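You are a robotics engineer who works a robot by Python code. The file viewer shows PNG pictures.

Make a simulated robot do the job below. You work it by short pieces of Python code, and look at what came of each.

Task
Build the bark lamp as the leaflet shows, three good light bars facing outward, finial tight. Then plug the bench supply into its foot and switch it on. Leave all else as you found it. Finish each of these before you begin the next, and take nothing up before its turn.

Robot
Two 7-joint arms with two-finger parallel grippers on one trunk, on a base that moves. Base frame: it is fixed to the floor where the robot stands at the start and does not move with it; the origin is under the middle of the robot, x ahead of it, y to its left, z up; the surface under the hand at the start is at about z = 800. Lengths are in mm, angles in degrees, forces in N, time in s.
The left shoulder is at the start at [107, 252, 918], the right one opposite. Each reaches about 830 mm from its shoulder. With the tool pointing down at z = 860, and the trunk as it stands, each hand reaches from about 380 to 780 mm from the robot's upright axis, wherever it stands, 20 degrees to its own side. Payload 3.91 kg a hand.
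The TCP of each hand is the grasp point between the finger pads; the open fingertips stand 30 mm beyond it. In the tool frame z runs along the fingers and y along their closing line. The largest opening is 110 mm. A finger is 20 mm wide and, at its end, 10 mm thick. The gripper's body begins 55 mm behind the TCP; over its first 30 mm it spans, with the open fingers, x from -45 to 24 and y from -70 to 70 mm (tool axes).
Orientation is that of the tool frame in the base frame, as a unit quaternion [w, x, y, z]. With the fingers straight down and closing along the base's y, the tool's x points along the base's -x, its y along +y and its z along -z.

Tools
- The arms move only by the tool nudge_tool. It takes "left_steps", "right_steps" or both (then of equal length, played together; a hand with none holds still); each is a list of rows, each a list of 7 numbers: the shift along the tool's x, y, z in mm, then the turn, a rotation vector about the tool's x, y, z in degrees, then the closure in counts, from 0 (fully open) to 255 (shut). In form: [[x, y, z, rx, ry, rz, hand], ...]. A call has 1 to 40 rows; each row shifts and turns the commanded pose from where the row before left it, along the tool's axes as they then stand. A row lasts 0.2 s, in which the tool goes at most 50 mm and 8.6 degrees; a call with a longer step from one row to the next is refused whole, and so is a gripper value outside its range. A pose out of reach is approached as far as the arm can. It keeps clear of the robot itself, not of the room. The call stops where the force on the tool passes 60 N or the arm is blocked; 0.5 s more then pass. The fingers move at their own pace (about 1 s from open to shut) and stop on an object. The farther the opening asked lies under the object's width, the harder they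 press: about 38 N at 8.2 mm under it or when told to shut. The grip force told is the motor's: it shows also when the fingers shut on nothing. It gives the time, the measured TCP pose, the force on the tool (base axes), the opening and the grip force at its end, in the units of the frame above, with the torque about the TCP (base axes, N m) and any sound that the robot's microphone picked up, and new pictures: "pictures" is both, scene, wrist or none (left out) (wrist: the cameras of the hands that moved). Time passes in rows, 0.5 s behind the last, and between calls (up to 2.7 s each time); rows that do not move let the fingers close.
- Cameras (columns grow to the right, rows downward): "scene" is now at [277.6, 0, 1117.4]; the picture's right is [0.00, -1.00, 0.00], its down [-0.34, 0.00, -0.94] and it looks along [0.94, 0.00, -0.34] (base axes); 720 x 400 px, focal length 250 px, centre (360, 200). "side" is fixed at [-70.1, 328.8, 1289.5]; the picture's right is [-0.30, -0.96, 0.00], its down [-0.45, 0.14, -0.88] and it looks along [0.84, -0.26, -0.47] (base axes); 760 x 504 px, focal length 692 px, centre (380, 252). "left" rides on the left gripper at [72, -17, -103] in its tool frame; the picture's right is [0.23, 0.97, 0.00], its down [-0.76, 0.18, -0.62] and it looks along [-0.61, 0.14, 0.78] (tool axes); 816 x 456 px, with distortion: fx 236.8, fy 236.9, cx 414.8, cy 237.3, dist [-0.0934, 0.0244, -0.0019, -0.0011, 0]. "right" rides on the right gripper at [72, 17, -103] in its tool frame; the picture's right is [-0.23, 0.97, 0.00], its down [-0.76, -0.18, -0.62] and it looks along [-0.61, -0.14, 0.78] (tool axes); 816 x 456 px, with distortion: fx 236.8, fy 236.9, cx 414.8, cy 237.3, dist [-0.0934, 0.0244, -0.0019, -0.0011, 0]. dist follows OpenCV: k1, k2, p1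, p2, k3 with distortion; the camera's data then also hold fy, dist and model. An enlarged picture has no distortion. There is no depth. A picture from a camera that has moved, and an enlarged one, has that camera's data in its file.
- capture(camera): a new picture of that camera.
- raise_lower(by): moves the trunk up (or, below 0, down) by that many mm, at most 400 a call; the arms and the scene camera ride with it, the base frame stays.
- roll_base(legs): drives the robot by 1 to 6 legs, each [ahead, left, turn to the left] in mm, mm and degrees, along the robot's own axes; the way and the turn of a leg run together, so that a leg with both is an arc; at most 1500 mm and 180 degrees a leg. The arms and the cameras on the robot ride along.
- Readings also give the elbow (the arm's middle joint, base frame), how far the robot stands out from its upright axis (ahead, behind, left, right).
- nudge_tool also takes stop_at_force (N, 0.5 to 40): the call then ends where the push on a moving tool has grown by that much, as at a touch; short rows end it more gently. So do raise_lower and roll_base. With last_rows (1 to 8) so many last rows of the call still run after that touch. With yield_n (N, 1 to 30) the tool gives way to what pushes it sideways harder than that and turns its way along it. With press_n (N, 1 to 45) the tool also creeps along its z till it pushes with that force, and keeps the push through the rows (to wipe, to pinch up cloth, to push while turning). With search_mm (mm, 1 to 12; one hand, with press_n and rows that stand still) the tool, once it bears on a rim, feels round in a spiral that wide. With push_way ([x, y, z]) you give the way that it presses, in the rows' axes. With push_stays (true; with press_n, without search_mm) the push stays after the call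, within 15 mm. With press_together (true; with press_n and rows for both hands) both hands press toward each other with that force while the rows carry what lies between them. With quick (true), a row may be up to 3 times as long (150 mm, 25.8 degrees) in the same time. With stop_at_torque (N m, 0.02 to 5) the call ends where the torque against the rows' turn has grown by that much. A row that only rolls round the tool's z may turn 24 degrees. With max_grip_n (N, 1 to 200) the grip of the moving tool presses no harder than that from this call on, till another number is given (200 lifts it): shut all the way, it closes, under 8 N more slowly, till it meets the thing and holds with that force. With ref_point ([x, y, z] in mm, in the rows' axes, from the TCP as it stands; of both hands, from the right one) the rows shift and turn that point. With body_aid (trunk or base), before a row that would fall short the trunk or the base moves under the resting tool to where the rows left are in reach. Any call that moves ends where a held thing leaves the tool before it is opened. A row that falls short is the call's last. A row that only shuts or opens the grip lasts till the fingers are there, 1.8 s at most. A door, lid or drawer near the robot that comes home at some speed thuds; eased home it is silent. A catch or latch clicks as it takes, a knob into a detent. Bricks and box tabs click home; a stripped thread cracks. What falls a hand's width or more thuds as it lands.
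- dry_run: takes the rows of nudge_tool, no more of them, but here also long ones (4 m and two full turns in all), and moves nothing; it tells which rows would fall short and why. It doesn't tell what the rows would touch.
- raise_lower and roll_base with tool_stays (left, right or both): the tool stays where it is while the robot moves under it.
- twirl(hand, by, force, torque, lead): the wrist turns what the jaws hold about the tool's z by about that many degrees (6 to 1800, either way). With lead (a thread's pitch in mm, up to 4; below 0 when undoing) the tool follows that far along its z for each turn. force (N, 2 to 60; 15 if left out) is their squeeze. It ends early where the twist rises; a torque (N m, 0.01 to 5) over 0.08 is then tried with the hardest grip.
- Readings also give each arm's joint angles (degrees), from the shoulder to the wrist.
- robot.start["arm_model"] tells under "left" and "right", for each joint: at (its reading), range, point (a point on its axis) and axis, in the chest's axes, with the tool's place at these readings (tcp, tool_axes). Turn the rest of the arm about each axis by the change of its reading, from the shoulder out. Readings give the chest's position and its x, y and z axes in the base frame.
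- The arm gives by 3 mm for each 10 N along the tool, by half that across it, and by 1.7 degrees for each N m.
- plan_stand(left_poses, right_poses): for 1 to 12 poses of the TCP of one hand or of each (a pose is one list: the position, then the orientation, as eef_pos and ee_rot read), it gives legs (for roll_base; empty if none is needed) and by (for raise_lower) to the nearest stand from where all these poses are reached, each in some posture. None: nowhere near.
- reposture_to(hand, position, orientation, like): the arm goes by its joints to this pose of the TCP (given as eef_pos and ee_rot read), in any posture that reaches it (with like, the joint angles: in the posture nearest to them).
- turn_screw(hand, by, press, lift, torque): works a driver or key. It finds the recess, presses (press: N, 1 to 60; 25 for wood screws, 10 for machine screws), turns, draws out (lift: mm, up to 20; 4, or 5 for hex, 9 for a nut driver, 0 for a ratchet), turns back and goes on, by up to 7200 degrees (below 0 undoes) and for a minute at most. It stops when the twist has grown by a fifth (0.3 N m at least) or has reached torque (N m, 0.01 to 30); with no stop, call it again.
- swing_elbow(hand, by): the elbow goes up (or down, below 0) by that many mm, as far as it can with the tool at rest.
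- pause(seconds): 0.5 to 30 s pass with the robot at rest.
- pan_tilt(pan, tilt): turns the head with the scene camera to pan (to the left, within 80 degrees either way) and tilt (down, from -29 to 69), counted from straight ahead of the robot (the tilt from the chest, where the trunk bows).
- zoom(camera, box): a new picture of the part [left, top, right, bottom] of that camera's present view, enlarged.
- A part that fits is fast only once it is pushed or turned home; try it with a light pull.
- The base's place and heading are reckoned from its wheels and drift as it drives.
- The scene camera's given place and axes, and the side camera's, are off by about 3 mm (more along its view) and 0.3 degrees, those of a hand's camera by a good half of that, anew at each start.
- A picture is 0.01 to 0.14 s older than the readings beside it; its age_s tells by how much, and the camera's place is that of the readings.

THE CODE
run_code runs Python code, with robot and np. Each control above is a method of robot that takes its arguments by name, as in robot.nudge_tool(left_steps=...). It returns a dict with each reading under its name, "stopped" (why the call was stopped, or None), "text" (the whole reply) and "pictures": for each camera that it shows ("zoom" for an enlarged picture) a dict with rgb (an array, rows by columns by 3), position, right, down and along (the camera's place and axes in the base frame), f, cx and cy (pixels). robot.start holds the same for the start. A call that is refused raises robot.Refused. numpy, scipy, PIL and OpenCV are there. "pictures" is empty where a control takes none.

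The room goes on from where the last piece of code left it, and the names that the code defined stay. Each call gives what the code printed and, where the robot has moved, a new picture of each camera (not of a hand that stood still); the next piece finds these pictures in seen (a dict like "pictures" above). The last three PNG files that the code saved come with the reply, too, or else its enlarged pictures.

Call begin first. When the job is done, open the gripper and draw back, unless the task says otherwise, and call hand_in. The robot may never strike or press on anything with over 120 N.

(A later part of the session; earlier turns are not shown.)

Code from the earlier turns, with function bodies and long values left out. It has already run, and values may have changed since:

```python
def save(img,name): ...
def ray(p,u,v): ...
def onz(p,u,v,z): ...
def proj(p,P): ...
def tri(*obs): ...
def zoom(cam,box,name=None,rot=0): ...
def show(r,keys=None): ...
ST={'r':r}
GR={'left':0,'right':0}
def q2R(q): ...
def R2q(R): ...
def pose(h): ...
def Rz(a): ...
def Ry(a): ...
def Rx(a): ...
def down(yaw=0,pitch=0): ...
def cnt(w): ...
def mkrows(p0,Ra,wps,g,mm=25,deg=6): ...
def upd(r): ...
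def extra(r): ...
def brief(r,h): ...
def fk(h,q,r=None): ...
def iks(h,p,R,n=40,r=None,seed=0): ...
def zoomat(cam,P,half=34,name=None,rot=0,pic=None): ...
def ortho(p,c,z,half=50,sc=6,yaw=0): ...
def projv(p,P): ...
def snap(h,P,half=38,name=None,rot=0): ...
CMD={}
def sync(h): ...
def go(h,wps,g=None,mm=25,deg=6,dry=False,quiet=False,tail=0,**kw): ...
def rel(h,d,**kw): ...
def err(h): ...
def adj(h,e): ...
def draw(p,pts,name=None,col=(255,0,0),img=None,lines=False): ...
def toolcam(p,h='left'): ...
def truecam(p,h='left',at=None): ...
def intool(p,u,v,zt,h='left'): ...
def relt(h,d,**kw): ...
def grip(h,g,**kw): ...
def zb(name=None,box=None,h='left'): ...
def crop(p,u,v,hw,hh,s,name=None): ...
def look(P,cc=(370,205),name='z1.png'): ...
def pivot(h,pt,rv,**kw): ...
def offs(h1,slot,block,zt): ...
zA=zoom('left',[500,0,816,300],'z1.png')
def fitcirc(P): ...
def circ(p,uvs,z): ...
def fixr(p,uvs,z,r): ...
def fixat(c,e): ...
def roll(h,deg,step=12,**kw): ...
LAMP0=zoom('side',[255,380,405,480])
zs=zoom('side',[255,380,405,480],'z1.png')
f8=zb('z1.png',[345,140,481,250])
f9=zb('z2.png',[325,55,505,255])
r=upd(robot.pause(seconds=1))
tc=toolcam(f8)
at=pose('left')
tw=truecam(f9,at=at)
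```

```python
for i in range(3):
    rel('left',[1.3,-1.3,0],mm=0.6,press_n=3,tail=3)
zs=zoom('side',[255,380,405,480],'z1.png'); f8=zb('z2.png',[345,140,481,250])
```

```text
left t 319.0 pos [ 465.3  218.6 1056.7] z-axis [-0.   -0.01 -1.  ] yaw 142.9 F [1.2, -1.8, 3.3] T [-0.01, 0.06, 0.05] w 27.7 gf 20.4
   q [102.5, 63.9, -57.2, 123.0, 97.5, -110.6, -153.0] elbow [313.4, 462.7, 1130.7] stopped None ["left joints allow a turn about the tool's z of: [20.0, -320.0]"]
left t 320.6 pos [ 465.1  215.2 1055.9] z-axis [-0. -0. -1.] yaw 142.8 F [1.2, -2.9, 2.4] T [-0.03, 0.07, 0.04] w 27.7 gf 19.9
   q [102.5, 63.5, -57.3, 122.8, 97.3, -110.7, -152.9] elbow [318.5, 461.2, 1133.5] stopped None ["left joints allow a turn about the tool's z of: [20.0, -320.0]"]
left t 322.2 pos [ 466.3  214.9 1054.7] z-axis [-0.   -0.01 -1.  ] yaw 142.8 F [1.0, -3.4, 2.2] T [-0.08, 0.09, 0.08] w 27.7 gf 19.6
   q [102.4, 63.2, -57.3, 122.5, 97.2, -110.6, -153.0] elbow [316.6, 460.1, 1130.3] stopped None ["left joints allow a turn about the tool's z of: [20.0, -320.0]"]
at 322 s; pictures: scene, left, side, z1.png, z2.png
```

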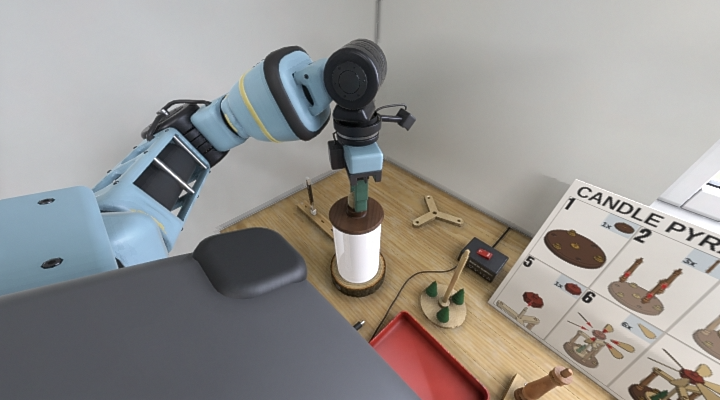

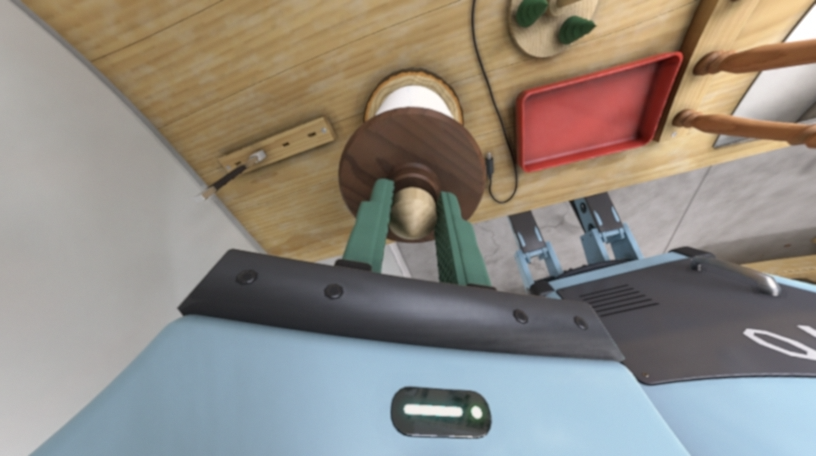

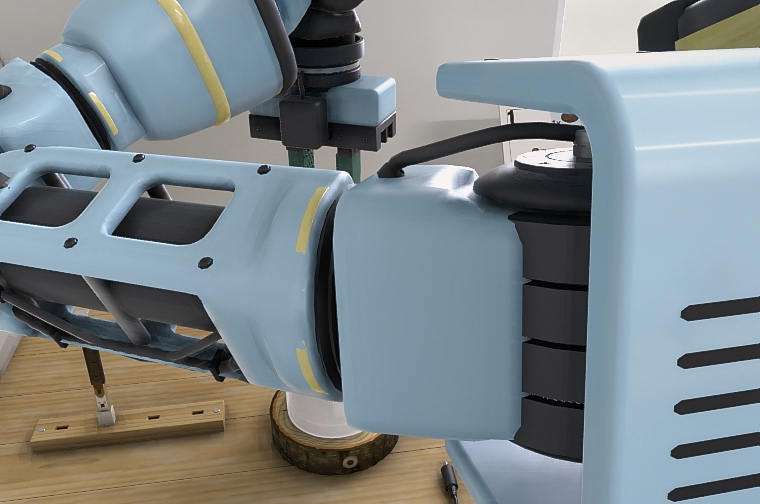

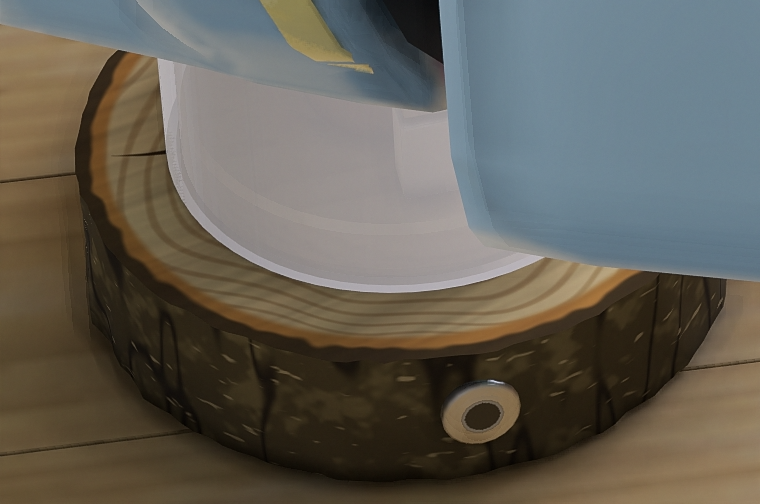

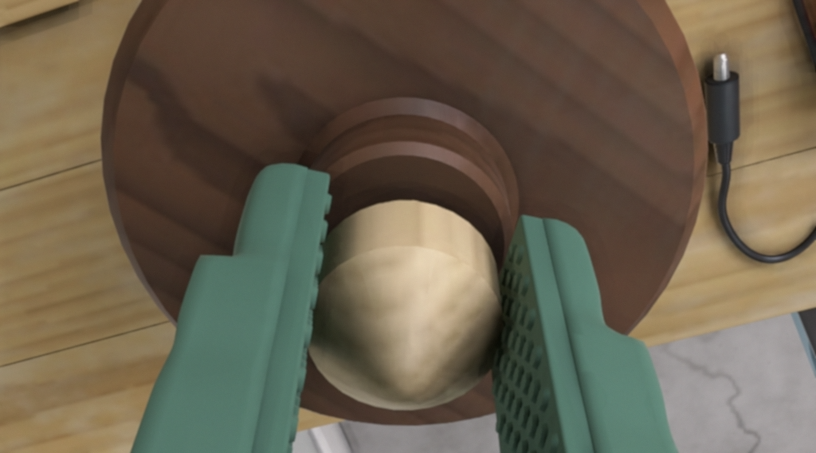

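```python
for i in range(6):
    r=upd(robot.pause(seconds=1)); F=np.array(r['left_wrist_force']); print('mean F',F,r['left_torque'])
    if np.linalg.norm(F[:2])<0.9: break
    u=F[:2]/np.linalg.norm(F[:2])
    rel('left',[0.7*u[0],0.7*u[1],-0.2],mm=0.4,quiet=True); print(pose('left')[0])
zs=zoom('side',[255,380,405,480],'z1.png')
```

```text
mean F [ 0.2 -1.2  2.7] [-0.13, 0.18, 0.06]
[ 467.4  213.4 1054.7]
mean F [ 2.3 -3.2  2. ] [-0.11, 0.09, 0.07]
[ 467.5  212.7 1054.9]
mean F [ 1.6 -2.2  2.5] [-0.07, 0.14, -0.02]
[ 468.5  211.8 1053.8]
mean F [ 1.3 -1.9  1.8] [-0.12, 0.08, 0.0]
[ 468.5  211.7 1053.8]
mean F [-0.9 -2.   2.9] [-0.11, 0.03, 0.01]
[ 468.6  211.4 1053.7]
mean F [ 0.9 -0.4  3. ] [-0.06, 0.05, 0.0]
[ 468.6  211.4 1053.6]
at 332 s; pictures: scene, side, z1.png
```

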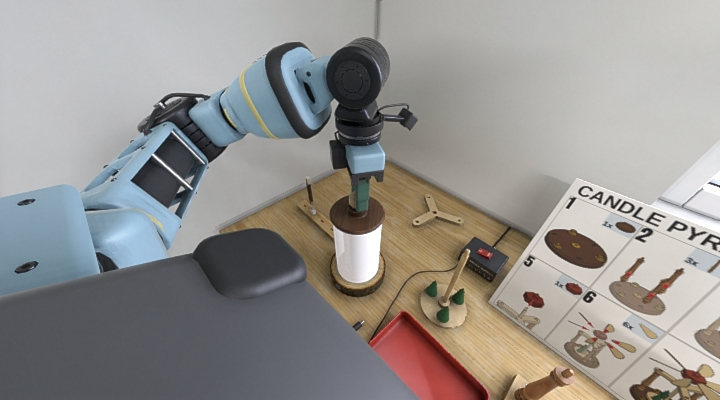

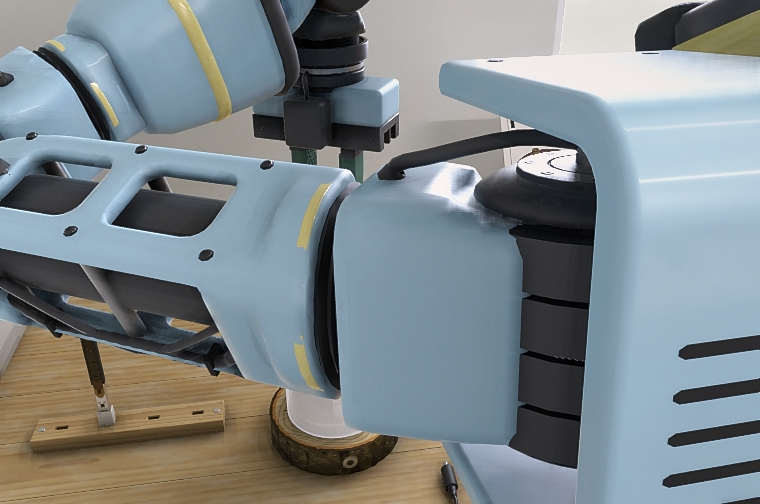

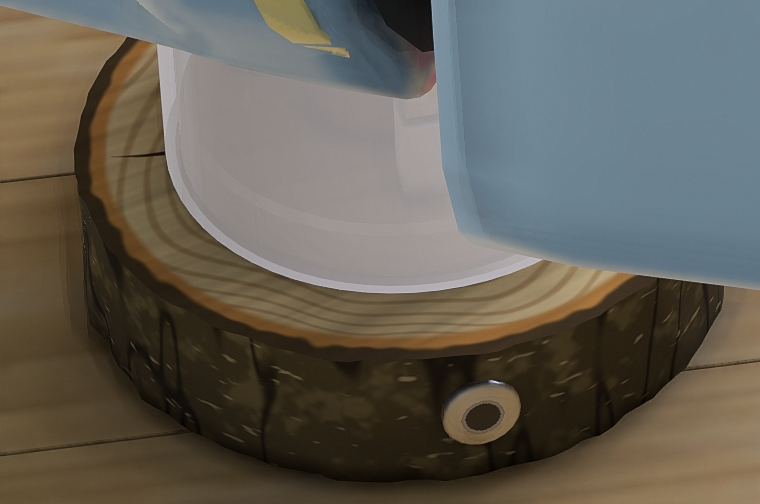

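```python
grip('left',cnt(45))
f8=zb('z2.png',[345,140,481,250])
sync('left')
rel('left',[0,0,35],mm=6,stop_at_force=4,quiet=True)
p=CMD['left'][0]
E=[]
go('left',[([p[0],p[1],1092],down(143)),([p[0],p[1],1092],down(200)),([p[0],p[1],1092],down(280)),([466,214,1092],down(353))],deg=8.5); E.append(err('left'))
go('left',[([500,212,1100],down(-7))],quiet=True); E.append(err('left'))
go('left',[([537,208,1100],down(-7))],tail=2); E.append(err('left'))
print(np.array(E))
g1=snap('left',[466,214,1025],60,'z1.png'); g1['cmd']=CMD['left']
zc=zoomat('scene',[465,215,1025],34,'z3.png')
```

```text
left t 333.5 pos [ 468.6  211.4 1053.7] z-axis [-0.  0. -1.] yaw 142.8 F [0.1, -0.6, 1.0] T [-0.02, -0.01, -0.02] w 44.7 gf 0.0
   q [106.9, 63.3, -62.1, 122.3, 98.0, -109.3, -152.5] elbow [316.9, 460.5, 1140.3] stopped None ["left joints allow a turn about the tool's z of: [20.0, -320.0]"]
left t 341.3 pos [ 467.   215.1 1090.1] z-axis [ 0.01  0.   -1.  ] yaw -6.7 F [0.1, -0.4, -0.4] T [0.02, -0.01, -0.03] w 44.7 gf 0.0
   q [126.7, 65.2, -80.5, 120.8, 104.7, -104.5, 56.4] elbow [306.1, 466.4, 1196.2] stopped None ["left joints allow a turn about the tool's z of: [230.0, -120.0]"]
left t 343.1 pos [ 536.4  209.5 1097.7] z-axis [ 0.  0. -1.] yaw -7.0 F [0.3, 0.6, 0.1] T [-0.01, -0.04, 0.0] w 44.7 gf 0.2
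   q [126.0, 56.9, -81.8, 104.9, 100.7, -105.2, 48.1] elbow [344.3, 433.6, 1200.8] stopped None ["left joints allow a turn about the tool's z of: [220.0, -120.0]"]
[[ 1.    1.1  -1.9   0.09 -0.35  0.35]
 [-0.2  -0.4  -1.4  -0.11  0.01  0.  ]
 [-0.6   1.5  -2.3   0.    0.    0.  ]]
at 343 s; pictures: scene, left, side, z2.png, z1.png, z3.png
```

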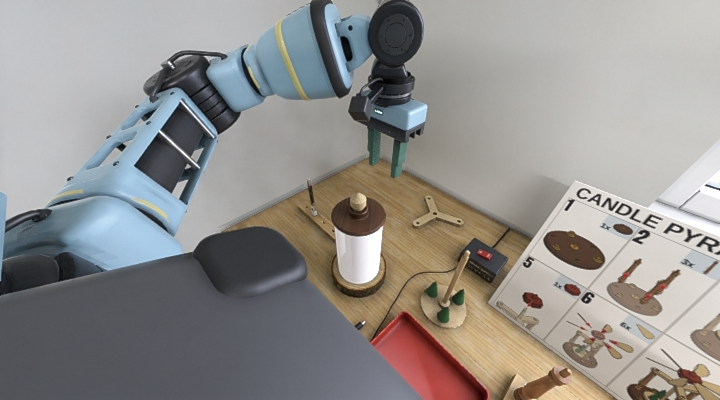

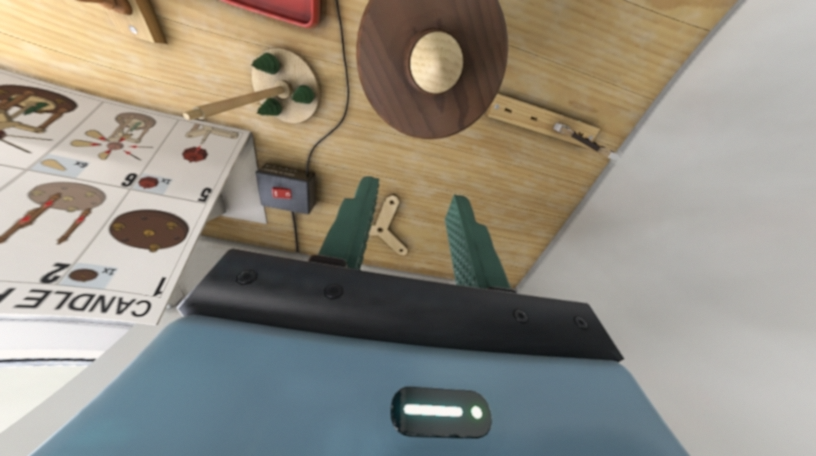

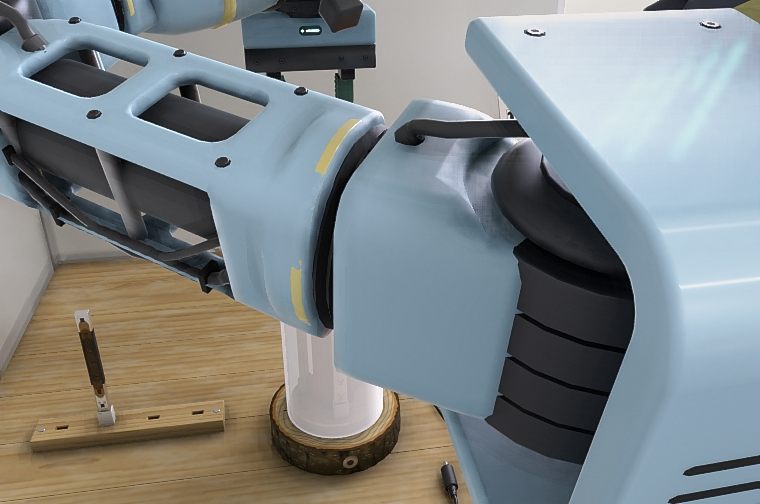

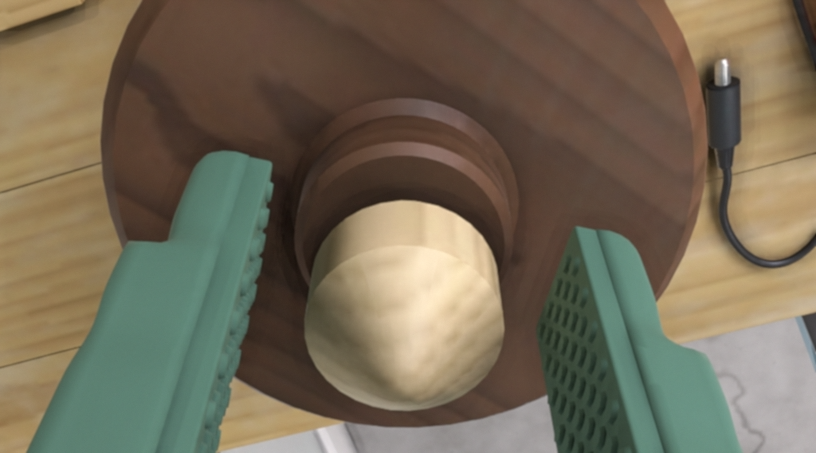

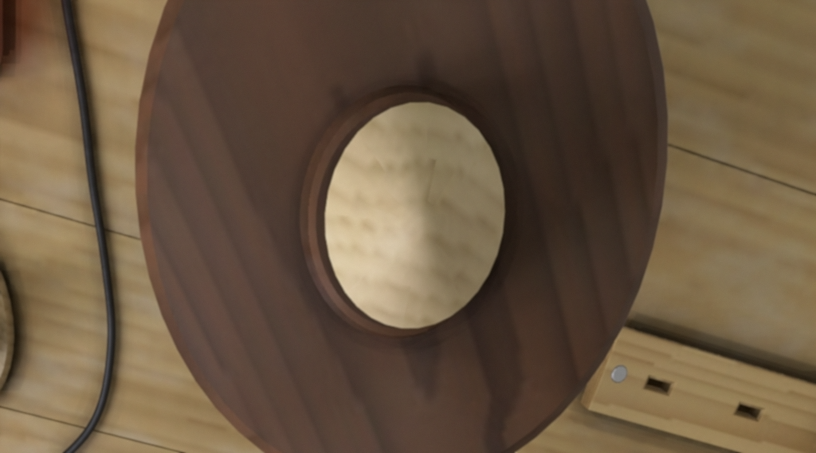

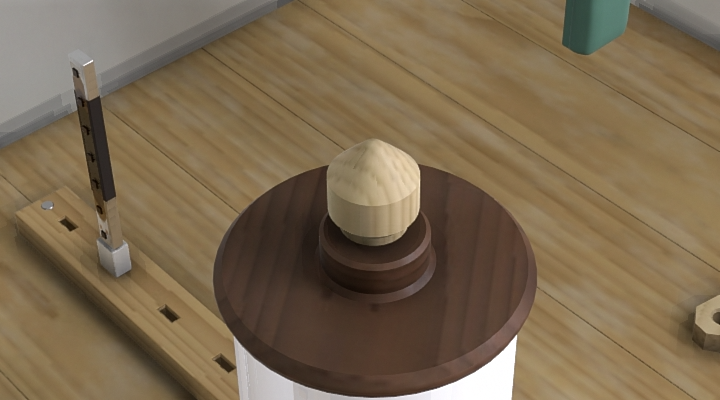

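```python
adj('left',np.mean(E,0))
t=truecam(g1,at=fixat(g1['cmd'],np.mean(E,0)))
fcw=circ(t,[(324,220),(506,205),(418,101),(412,329),(350,140),(480,135),(350,298),(478,292)],1040); print(fcw)
print(circ(t,[(135,170),(667,140),(165,0),(645,0),(265,452),(520,452),(175,335),(625,325)],1001))
for p,R in [([400,110,1047],down(55,65)),([415,152,858],down(52,45)),([430,140,858],down(65,45))]:
    print(p)
    for q,e in iks('right',np.array(p),R,22): print('  ',np.round(q),np.round(e))
print(ST['r']['right_joint angles'])
```

```text
(array([464.21, 214.15]), np.float64(14.78), array([ 0.06,  0.15,  0.06,  0.01,  0.08, -0.27, -0.14,  0.05]))
(array([464.84, 214.12]), np.float64(53.03), array([ 0.18, -0.29,  0.59, -0.3 , -0.04,  0.5 , -0.8 ,  0.16]))
[400, 110, 1047]
   [ 42. -22. -53. 122.   4. -85.  -2.] [ 189. -171.  876.]
   [ 45. -20. -54. 122.   6. -85.   3.] [ 208. -187.  877.]
   [ 51. -16. -57. 122.   9. -84.  10.] [ 237. -210.  884.]
   [ 53. -15. -58. 122.   9. -83.  13.] [ 245. -216.  886.]
   [ 61. -10. -62. 122.  13. -81.  23.] [ 284. -246.  906.]
   [ 65.  -8. -64. 122.  14. -80.  26.] [ 298. -257.  916.]
   [  70.   -6.  -66.  122. -164.   79. -148.] [ 318. -270.  933.]
   [ 77.  -3. -71. 122.  18. -77.  40.] [ 344. -288.  962.]
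   [  97.    1.  -84.  122. -158.   69. -118.] [ 392. -318. 1058.]
   [ 100.    2.  -86.  122. -157.   67. -114.] [ 397. -320. 1077.]
   [ 105.    2.  -89.  122. -157.   66. -110.] [ 402. -322. 1099.]
   [ 105.    2.  -89.  122. -157.   65. -109.] [ 403. -322. 1103.]
   [113.   2. -94. 122.  23. -62.  80.] [ 407. -321. 1145.]
   [ 119.    1.  -98.  122. -157.   60.  -94.] [ 406. -317. 1176.]
[415, 152, 858]
   [ 36. -21. -56.  97.  -3. -75.  -1.] [ 158. -174.  864.]
   [ 34. -22. -55.  97.  -4. -75.  -2.] [ 152. -169.  864.]
   [ 41. -18. -60.  97.   1. -75.   7.] [ 187. -195.  865.]
   [ 49. -14. -65.  97.   6. -75.  15.] [ 221. -216.  873.]
   [ 51. -13. -67.  97.   7. -74.  18.] [ 232. -222.  876.]
   [ 68.  -8. -81.  97.  17. -70.  37.] [ 304. -253.  922.]
   [  68.   -8.  -81.   97. -163.   70. -143.] [ 305. -254.  924.]
   [ 70.  -8. -82.  97.  18. -70.  39.] [ 311. -255.  929.]
   [ 79.  -8. -90.  97.  22. -67.  49.] [ 342. -261.  965.]
   [ 102.  -11. -109.   97. -150.   56. -106.] [ 390. -246. 1074.]
   [ 109.  -14. -115.   97. -148.   51.  -97.] [ 395. -231. 1114.]
[430, 140, 858]
   [ 43. -16. -53.  96.  15. -75. -11.] [ 200. -205.  866.]
   [  46.  -15.  -55.   96. -163.   74.  172.] [ 211. -214.  868.]
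   [ 56.  -9. -64.  96.  24. -70.   4.] [ 257. -247.  885.]
   [ 63.  -6. -71.  96.  28. -67.  12.] [ 289. -266.  906.]
   [ 66.  -5. -74.  96.  29. -65.  16.] [ 302. -272.  917.]
   [ 71.  -4. -78.  96.  31. -63.  20.] [ 318. -279.  932.]
   [ 72.  -4. -79.  96.  32. -62.  21.] [ 322. -281.  936.]
   [ 77.  -3. -85.  96.  34. -59.  27.] [ 341. -287.  959.]
   [  98.   -5. -103.   96.   38.  -45.   50.] [ 390. -284. 1054.]
   [ 109.   -8. -114.   96.   38.  -38.   65.] [ 401. -265. 1111.]
[-10.5, 146.2, 72.8, 71.1, -53.9, 114.7, -141.4]
at 343 s; pictures: none, as the robot has not moved
```

```python
go('left',[([520,120,1150],down(-7)),([480,30,1150],down(-15))],mm=20)
def rel2base(P,r=None):
    x,y,h=(r or ST['r'])['robot x, y, heading']; return Rz(-h)@(np.array(P)-[x,y,0])
def base2w(P,b): return Rz(b[2])@np.array(P)+[b[0],b[1],0]
for nm in ['left_elbow','left_eef_pos','right_elbow','right_eef_pos']:
    print(nm,rel2base(ST['r'][nm]),base2w(rel2base(ST['r'][nm]),(10,-5,15)))
print(rel2base([10,-5,0]))
```

```text
left t 345.7 pos [ 480.1   29.8 1150.2] z-axis [-0.  0. -1.] yaw -15.1 F [-0.1, 0.8, -0.4] T [0.01, 0.02, 0.02] w 44.7 gf 0.0
   q [134.9, 32.6, -82.7, 105.4, 111.6, -102.6, 66.4] elbow [408.1, 318.9, 1263.8] stopped None ["left joints allow a turn about the tool's z of: [240.0, -110.0]"]
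left_elbow [ 337.59  402.1  1263.8 ] [ 232.02  470.78 1263.8 ]
left_eef_pos [ 435.01  120.55 1150.2 ] [ 398.98  224.03 1150.2 ]
right_elbow [ 235.72 -419.41 1392.5 ] [ 346.23 -349.11 1392.5 ]
right_eef_pos [ 465.95 -264.43 1362.3 ] [ 528.51 -139.82 1362.3 ]
[-30.14  44.1    0.  ]
at 346 s; pictures: scene, left, side
```

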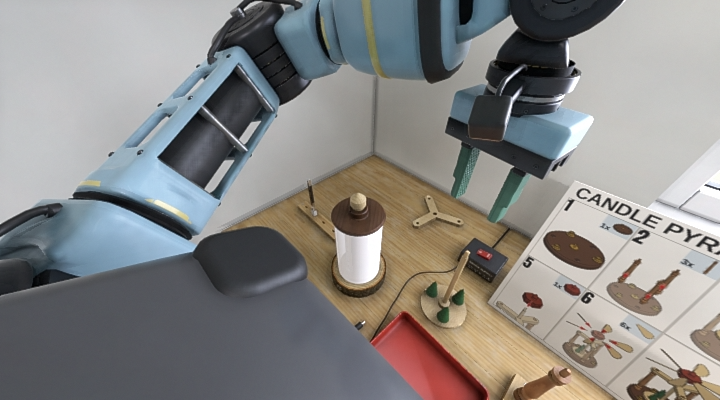

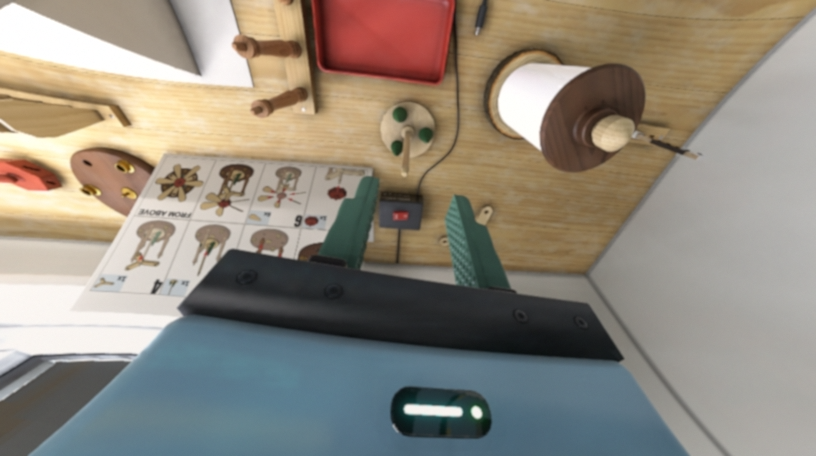

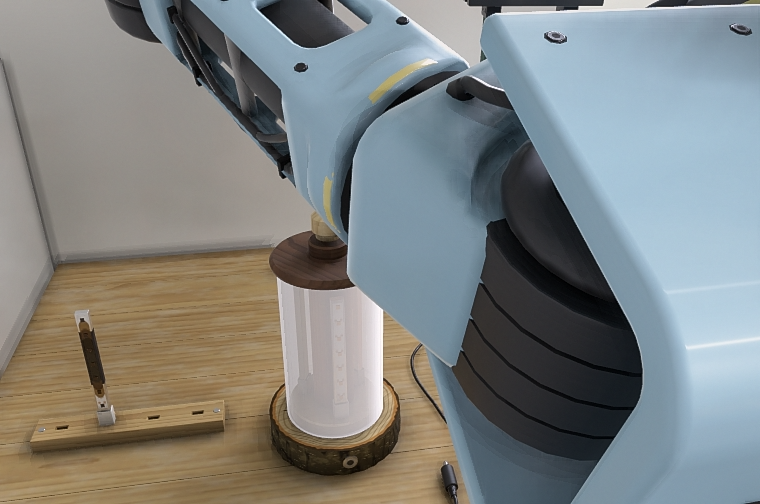

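```python
print(onz(zA,520,320,0),onz(zA,695,174,0))
SF0=zoom('side',[285,200,375,260],'z1.png')
r=upd(robot.roll_base(legs=[[-30,44,0],[0,0,20]])); print(r['text']); sync('left'); sync('right')
```

```text
[-1347.12   719.14     0.  ] [-1421.91   129.76     0.  ]
t: 348.0
left_eef_pos: [399.1, 221.3, 1150.7]
left_ee_rot: [0.0, -0.041, 0.999, 0.001]
left_wrist_force: [0.2, -0.3, 0.1]
left_torque: [-0.01, 0.02, 0.01]
left_width: 44.7
left_gripper_force: 0.1
left_joint angles: [134.9, 32.7, -82.7, 105.5, 111.6, -102.5, 66.4]
left_elbow: [236.4, 471.6, 1260.4]
right_eef_pos: [527.0, -144.2, 1361.0]
right_ee_rot: [0.036, -0.13, 0.991, 0.006]
right_wrist_force: [0.3, 0.2, -0.2]
right_torque: [-0.01, 0.01, -0.04]
right_width: 110.3
right_gripper_force: 0.1
right_joint angles: [-10.7, 146.1, 73.1, 71.2, -54.1, 114.7, -141.3]
right_elbow: [343.0, -349.3, 1388.6]
trunk travel left (down, up): [-419.0, 95.0]
robot x, y, heading: [14.2, -7.7, 14.4]
stands out: [507.0, 283.0, 471.0, 490.0]
chest position: [51.2, 3.1, 1166.3]
chest axes: [[0.8789, 0.2291, -0.4183], [-0.2521, 0.9677, 0.0003], [0.4049, 0.1052, 0.9083]]
head pan, tilt: [45.0, 41.9]
at 348 s; pictures: scene, right, left, side, z1.png
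```

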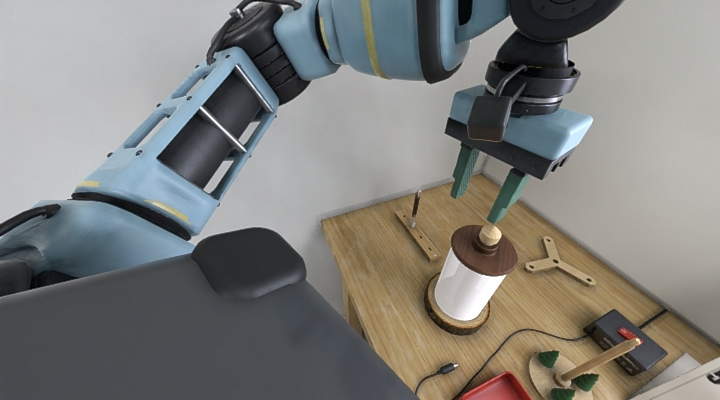

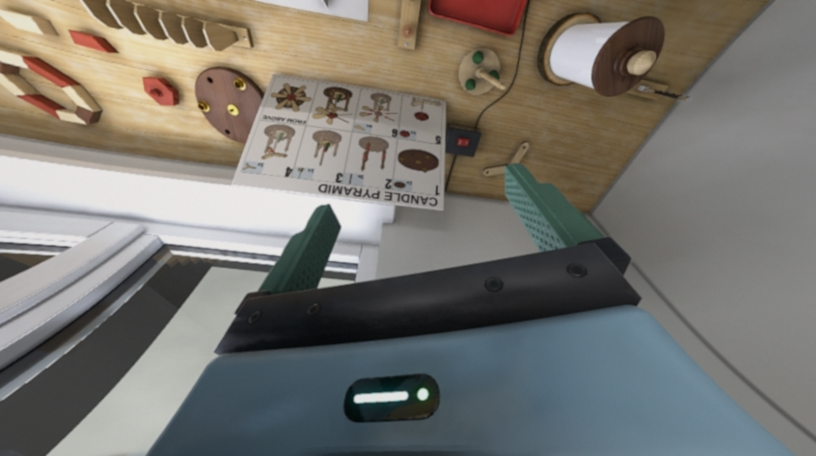

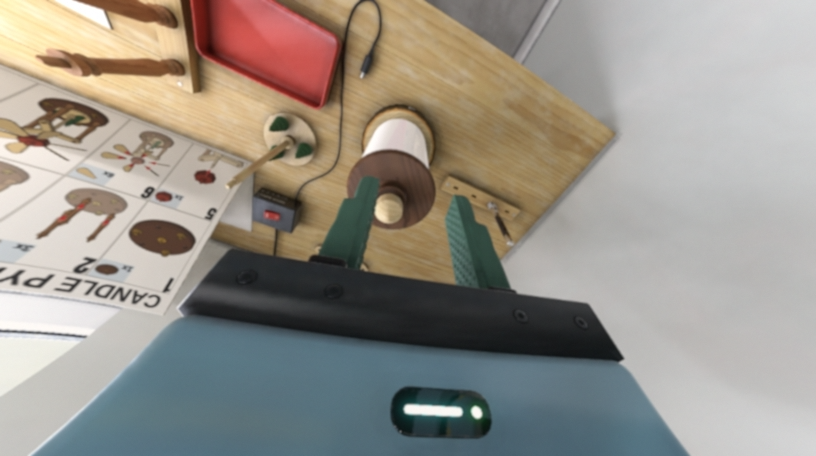

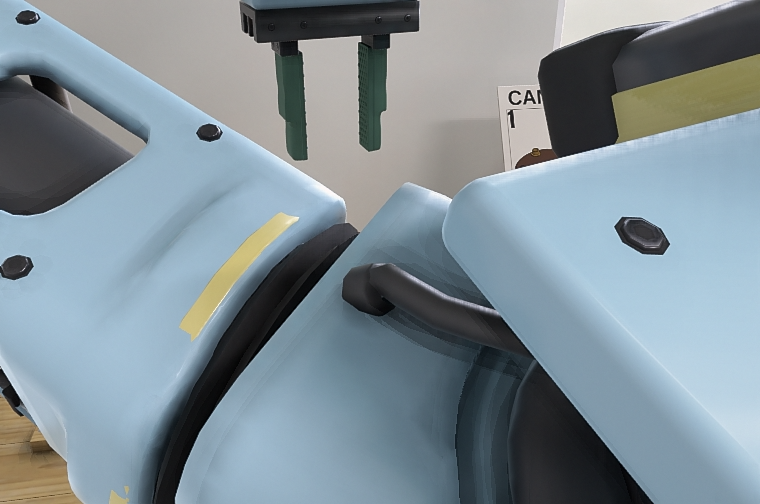

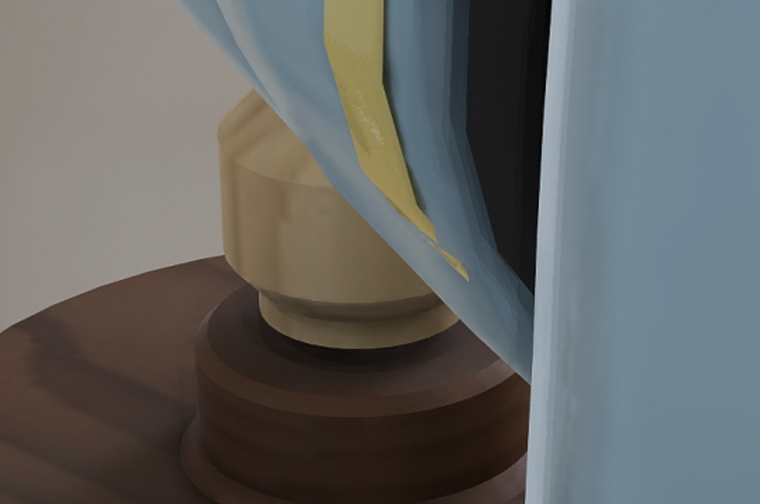

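```python
g2=snap('left',[464,214,930],80,'z1.png')
wpL=[([370,215,1100],down(0,20)),([350,214,950],down(0,50)),([375,214,880],down(0,55))]
go('left',wpL+[([417,214,855],None)],dry=True)
go('right',[([520,-50,1250],down(30)),([470,200,1150],down(50)),([464,214,1055],None)],dry=True)
for p,R in [([464,214,1055],down(50)),([520,-50,1200],down(30))]:
    print(p)
    for q,e in iks('right',np.array(p),R,22): print('  ',np.round(q),np.round(e))
```

```text
left hand would fall short: row 8, 9, 10, 11, 12, 13 (row 8: joint 4 at its end (1 is at the shoulder); short by 18.0 mm and 4.0 degrees; another posture of the arm reaches the last pose; with body_aid the robot looks for a place from which the rows are in reach)
right hand would fall short: row 5, 6, 7, 8, 9, 10, 11, 12, 13, 14, 15, 16, 17 (row 5: joint 2, 6 at its end (1 is at the shoulder); short by 21.0 mm and 2.0 degrees; the last pose is in reach with the trunk moved by 50.0 mm; with body_aid the robot looks for a place from which the rows are in reach)
[464, 214, 1055]
   [ 106.  -11.  -60.   67.   68. -115.   36.] [ 419.  -67. 1125.]
   [ 106.  -11.  -60.   67.   69. -115.   37.] [ 419.  -67. 1126.]
   [ 106.  -11.  -61.   67. -111.  115. -143.] [ 419.  -67. 1126.]
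   [ 107.  -11.  -61.   67.   69. -115.   37.] [ 419.  -68. 1127.]
   [ 108.  -11.  -63.   67.   72. -113.   37.] [ 421.  -70. 1133.]
   [ 108.  -11.  -63.   67.   72. -113.   37.] [ 422.  -71. 1134.]
   [ 110.   -9.  -67.   67.   76. -110.   38.] [ 425.  -76. 1146.]
   [ 112.   -9.  -69.   67.   79. -109.   38.] [ 427.  -78. 1152.]
   [ 113.   -8.  -71.   67.  -99.  107. -141.] [ 428.  -80. 1158.]
   [ 123.   -6.  -85.   68.  -84.   97. -141.] [ 430.  -91. 1206.]
   [125.  -6. -88.  67.  99. -95.  39.] [ 428.  -91. 1215.]
[520, -50, 1200]
   [ 132.   33.  -73.   92.  -73.  115. -130.] [ 443. -316. 1253.]
   [ 132.   33.  -73.   92.  107. -115.   50.] [ 443. -316. 1253.]
   [ 132.   33.  -74.   92.  -73.  114. -130.] [ 442. -317. 1255.]
   [ 132.   33.  -74.   92.  107. -114.   50.] [ 442. -317. 1256.]
   [ 133.   33.  -74.   92.  107. -114.   49.] [ 441. -317. 1256.]
   [ 133.   33.  -75.   92.  108. -114.   49.] [ 441. -318. 1258.]
   [ 141.   34.  -86.   92.  -67.  107. -133.] [ 426. -326. 1289.]
   [-28. 147.  77.  92. 121. -98.  42.] [ 402. -329. 1333.]
   [-27. 147.  76.  92. 122. -97.  41.] [ 399. -329. 1337.]
at 348 s; pictures: scene, side, z1.png
```

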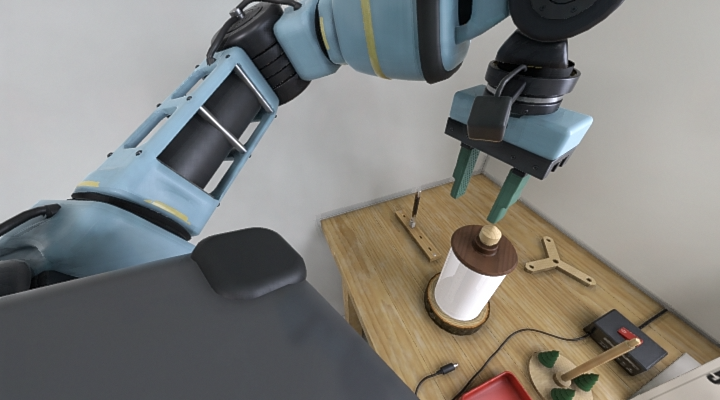

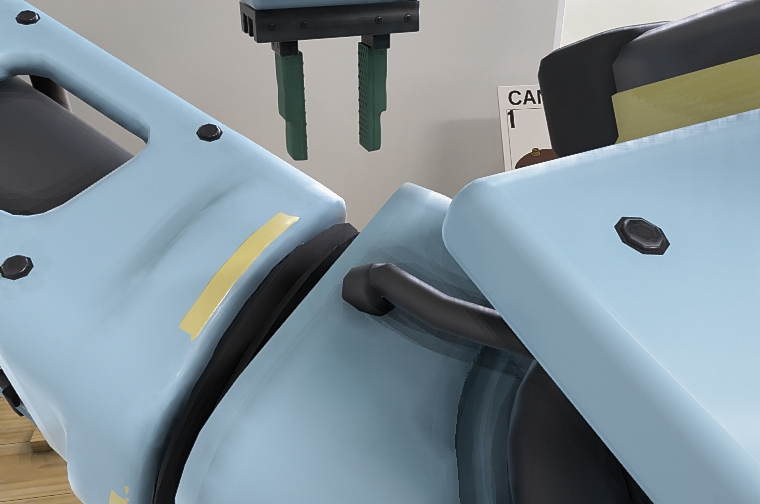

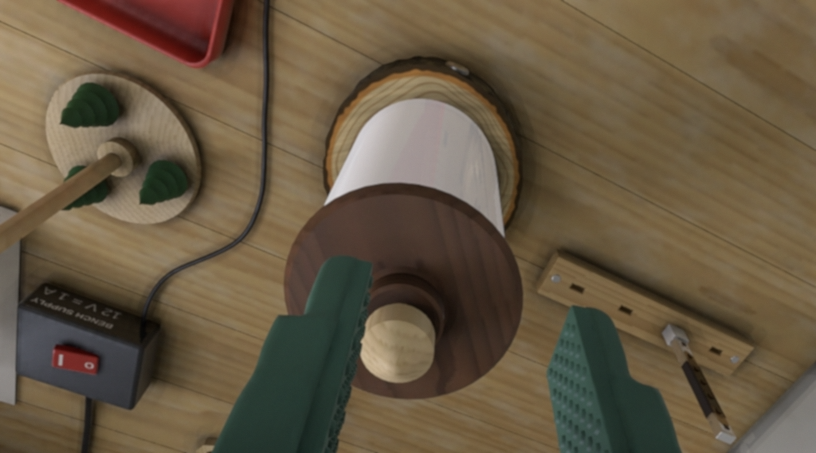

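```python
t=truecam(g2,at=(g2['tp'],g2['tR']))
cc=circ(t,[(284,290),(524,290),(402,183),(412,399),(320,210),(490,215),(490,372)],1001); print(cc)
print(circ(t,[(360,345),(436,345),(398,383),(370,372),(425,372)],1040))
wpL=[([372,214,1100],down(0,8)),([370,214,980],down(0,18)),([368,214,905],down(0,38)),([375,214,875],down(0,55))]
x=go('left',wpL+[([417,214,855],None)],dry=True)
if 'every row is in reach' in x['text']:
    for w in wpL:
        go('left',[w],mm=15,deg=4,g=cnt(100),stop_at_force=None) if False else go('left',[w],mm=15,deg=4,g=cnt(100))
        print(ST['r']['stands out'],err('left'))
```

```text
(array([463.95, 214.65]), np.float64(53.48), array([ 0.31, -0.55, -0.44, -0.02, -0.3 ,  0.94,  0.04]))
(array([464.58, 214.38]), np.float64(15.31), array([-0.32,  0.43,  0.27,  0.31, -0.72]))
every row is in reach
left t 349.2 pos [ 373.5  214.4 1100.2] z-axis [ 0.14 -0.   -0.99] yaw 0.1 F [0.3, 0.4, 0.2] T [0.01, -0.02, -0.01] w 100.2 gf 0.0
   q [130.9, 37.6, -83.3, 121.2, 102.1, -94.5, 70.3] elbow [221.6, 495.3, 1238.9] stopped None ["left joints allow a turn about the tool's z of: [240.0, -100.0]"]
[507.0, 283.0, 497.0, 490.0] [ 1.5   0.4   0.2  -0.24  0.09  0.1 ]
left t 351.4 pos [371.3 214.5 978.8] z-axis [ 0.31  0.   -0.95] yaw 0.2 F [-0.8, 0.2, -0.3] T [0.02, -0.02, 0.03] w 100.2 gf 0.0
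   q [119.8, 40.7, -93.8, 133.6, 74.3, -83.5, 79.7] elbow [219.6, 509.0, 1175.5] stopped None ["left joints allow a turn about the tool's z of: [260.0, -100.0]"]
[507.0, 284.0, 511.0, 489.0] [ 1.3   0.5  -1.2   0.08 -0.06  0.24]
left t 352.9 pos [367.2 215.1 905. ] z-axis [ 0.62 -0.   -0.79] yaw 0.2 F [-0.3, 0.0, -0.7] T [0.0, -0.02, -0.02] w 100.2 gf 0.1
   q [106.2, 42.6, -106.4, 141.3, 30.2, -81.2, 92.9] elbow [203.6, 513.9, 1110.3] stopped None ["left joints allow a turn about the tool's z of: [300.0, -170.0]"]
[506.0, 282.0, 527.0, 490.0] [-0.8   1.1   0.   -0.18 -0.07  0.18]
left t 354.3 pos [374.4 215.8 874.2] z-axis [ 0.82  0.   -0.57] yaw 0.2 F [0.1, -0.5, -1.0] T [0.0, -0.01, 0.06] w 100.2 gf 0.1
   q [96.5, 42.3, -114.2, 139.5, -3.0, -83.2, 99.3] elbow [194.4, 512.1, 1063.7] stopped None ["left joints allow a turn about the tool's z of: [300.0, -170.0]"]
[507.0, 283.0, 530.0, 490.0] [-0.6   1.8  -0.8   0.05 -0.03  0.15]
at 354 s; pictures: scene, left, side
```

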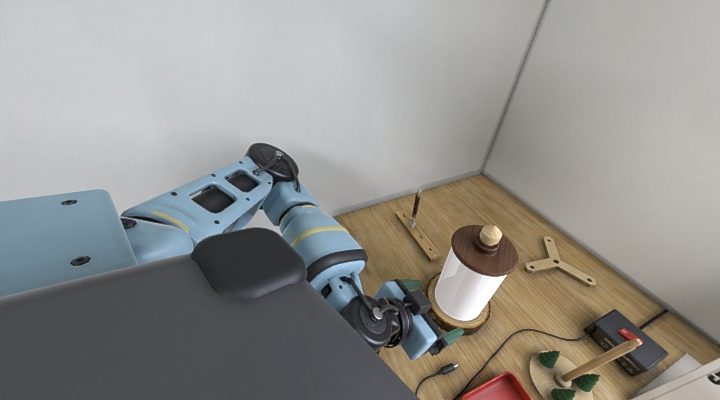

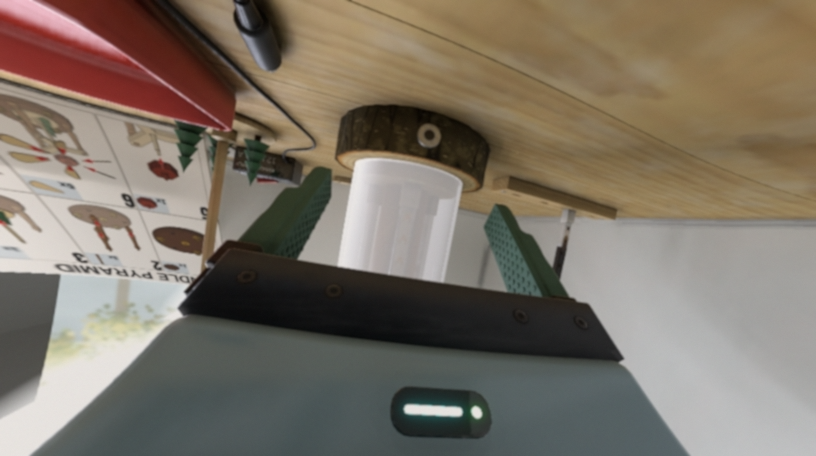

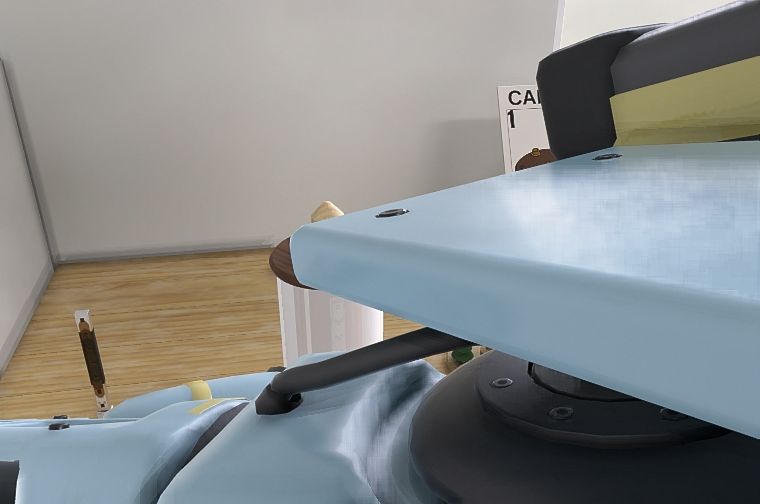

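```python
tp=np.array([540,-170,1270.]); tR=down(15)
sol=iks('right',tp,tR,25)
for q,e in sol: print('  ',np.round(q),np.round(e))
```

```text
[ 154.   45.  -94.   85.  117. -115.   45.] [ 380. -393. 1318.]
   [ 154.   45.  -95.   85.  117. -115.   45.] [ 379. -393. 1319.]
   [ 155.   45.  -96.   85.  -62.  114. -135.] [ 378. -393. 1321.]
   [  -8.  140.   56.   85.  130. -102.   36.] [ 335. -385. 1378.]
   [ -4. 142.  49.  85. 134. -99.  33.] [ 323. -380. 1392.]
   [  0. 145.  42.  85. 138. -96.  30.] [ 310. -369. 1407.]
   [  1. 146.  40.  85. 140. -95.  28.] [ 306. -365. 1412.]
   [  2. 147.  38.  85. 141. -94.  28.] [ 303. -364. 1415.]
at 354 s; pictures: none, as the robot has not moved
```

```python
try:
    r=upd(robot.reposture_to(hand='right',position=[540,-170,1270],orientation=R2q(tR),like=[155,45,-96,85,-62,114,-135])); sync('right'); brief(r,'right'); print(r['left_eef_pos'],r['chest position'])
except robot.Refused as e: print('refused',e)
```

```text
refused it found no way there; nothing moved
at 354 s; pictures: scene, side
```

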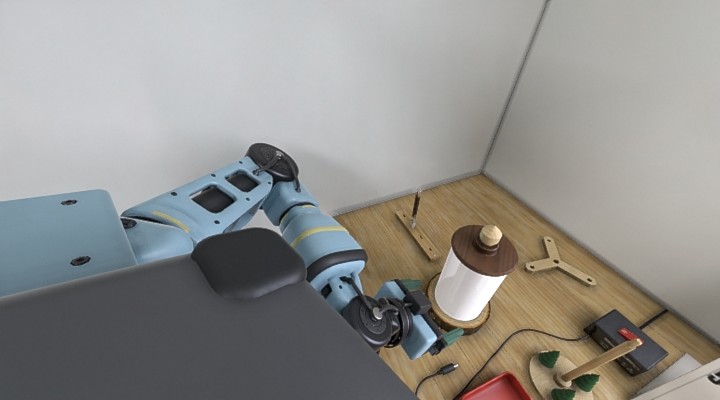

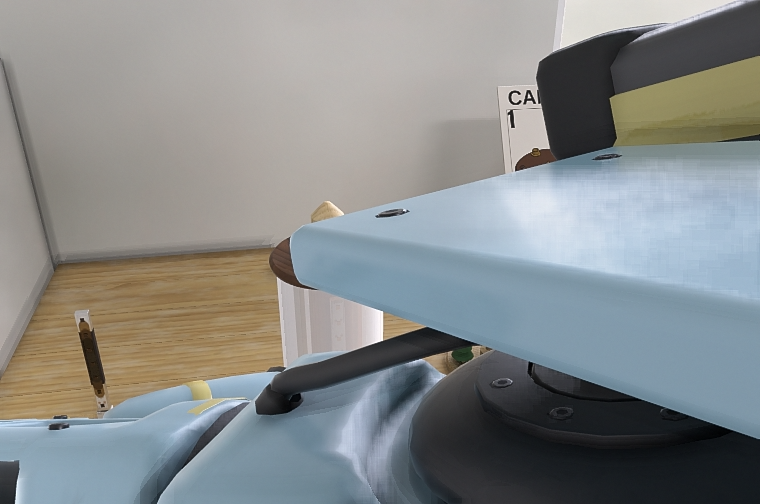

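```python
def chk(h,qs):
    for a,b in zip(qs[:-1],qs[1:]):
        T=[fk(h,np.array(a)+(np.array(b)-np.array(a))*s) for s in np.linspace(0,1,21)]
        tip=np.array([p+30*R[:,2] for p,R,_ in T]); el=np.array([c[3] for _,_,c in T]); wr=np.array([c[5] for _,_,c in T])
        print(np.round(b),'tcp',np.round(T[-1][0]),'z',np.round(T[-1][1][:,2],2),'| tip',np.round(tip.min(0)),np.round(tip.max(0)),'el',np.round(el.min(0)),np.round(el.max(0)),'wr zmin',np.round(wr[:,2].min()))
qn=ST['r']['right_joint angles']
qa=[-15,108,80,100,-70,95,-135]; qb=[145,72,-85,100,-70,95,-135]; qc=[138,40,-80,92,-68,105,-132]
chk('right',[qn,qa,qb,qc])
```

```text
[ -15  108   80  100  -70   95 -135] tcp [ 550. -284. 1271.] z [ 0.37  0.31 -0.87] | tip [ 529. -275. 1244.] [ 561. -144. 1333.] el [ 295. -512. 1255.] [ 343. -349. 1391.] wr zmin 1436.0
[ 145   72  -85  100  -70   95 -135] tcp [ 561. -265. 1221.] z [ 0.26  0.36 -0.9 ] | tip [ 543. -384. 1167.] [ 569. -255. 1245.] el [ 230. -554. 1162.] [ 318. -506. 1255.] wr zmin 1348.0
[ 138   40  -80   92  -68  105 -132] tcp [ 535.  -75. 1214.] z [ 0.01  0.15 -0.99] | tip [ 536. -255. 1184.] [ 569.  -70. 1196.] el [ 318. -506. 1226.] [ 422. -359. 1270.] wr zmin 1392.0
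at 354 s; pictures: none, as the robot has not moved
```

```python
def toq(h,q):
    p,R,_=fk(h,q)
    r=upd(robot.reposture_to(hand=h,position=[float(v) for v in p],orientation=R2q(R),like=[float(v) for v in q])); sync(h); brief(r,h); return r
try:
    for q in (qa,qb,qc):
        r=toq('right',q)
        if r['stopped'] or np.abs(np.array(r['right_joint angles'])-q).max()>25: print('differs'); break
except robot.Refused as e: print('refused',e)
print(ST['r']['left_eef_pos'],ST['r']['chest position'])
```

```text
right t 356.4 pos [ 549.5 -283.9 1271. ] z-axis [ 0.37  0.31 -0.87] yaw 6.1 F [0.2, -0.4, -0.1] T [-0.02, -0.01, 0.01] w 110.3 gf 0.1
   q [-9.1, 108.4, 72.9, 100.0, -68.5, 93.2, -135.9] elbow [289.2, -512.7, 1258.4] stopped None []
right t 362.9 pos [ 562.3 -265.6 1220.1] z-axis [ 0.26  0.36 -0.9 ] yaw 6.9 F [-0.2, 0.3, 0.2] T [0.0, 0.01, -0.03] w 110.3 gf 0.0
   q [136.8, 72.1, -76.4, 100.5, -72.0, 96.5, -134.4] elbow [322.3, -506.4, 1219.2] stopped None []
right t 364.9 pos [ 533.8  -74.  1222.4] z-axis [ 0.03  0.15 -0.99] yaw 25.2 F [-0.5, 0.1, -0.1] T [0.0, -0.01, 0.02] w 110.3 gf 0.1
   q [138.8, 39.8, -79.7, 91.7, -67.9, 105.6, -131.9] elbow [421.0, -358.5, 1278.3] stopped None []
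[375.7, 213.9, 875.3] [51.0, 1.9, 1166.7]
at 365 s; pictures: scene, right, side
```

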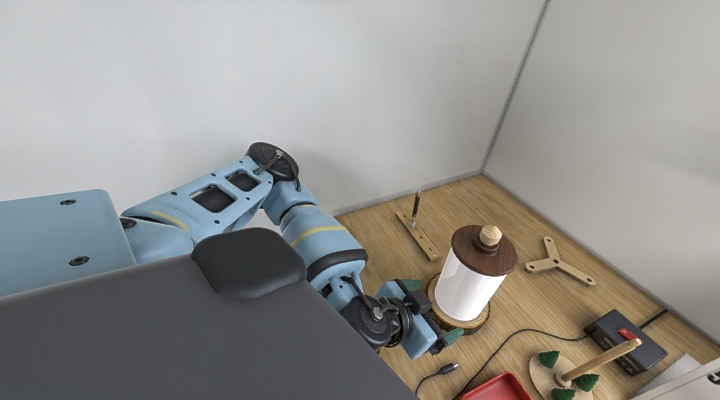

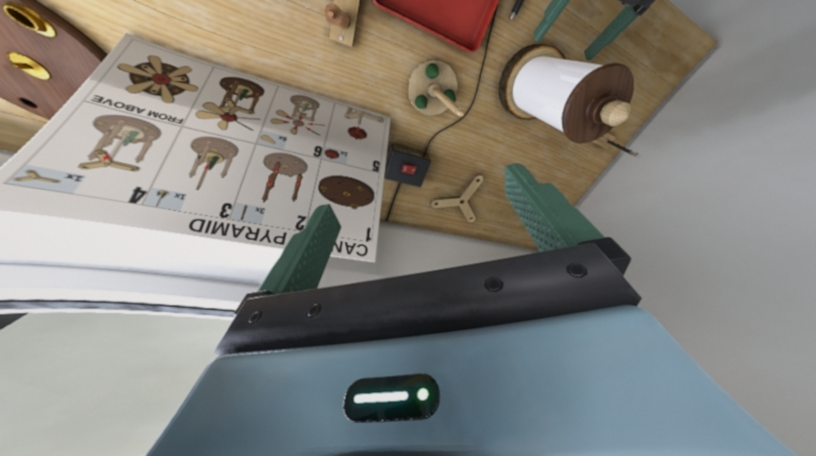

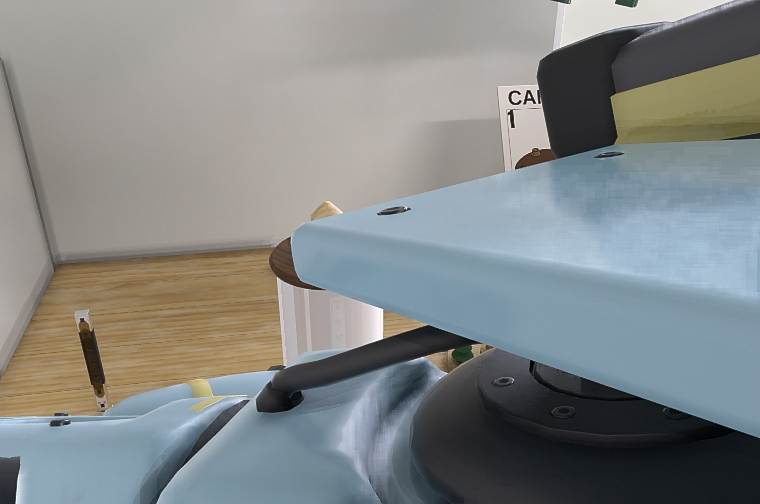

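```python
wp=[([520,60,1180],down(50)),([490,160,1140],down(80)),([468,200,1120],down(90))]
x=go('right',wp+[([464,214,1052],None)],dry=True)
E=[]
if 'every row is in reach' in x['text']:
    for w in wp:
        go('right',[w],mm=15,g=cnt(45)); E.append(err('right'))
    print(np.array(E)); adj('right',np.mean(E,0))
    go('right',[([464,214,1100],down(90))],mm=8,tail=2); print(err('right'))
    z=snap('right',[464,214,1030],55,'z1.png'); rz=z
```

```text
right hand would fall short: row 11, 12, 13 (row 11: joint 7 at its end (1 is at the shoulder); short by 6.0 mm and 2.0 degrees; another posture of the arm reaches the last pose; with body_aid the robot looks for a place from which the rows are in reach)
at 365 s; pictures: scene, side
```

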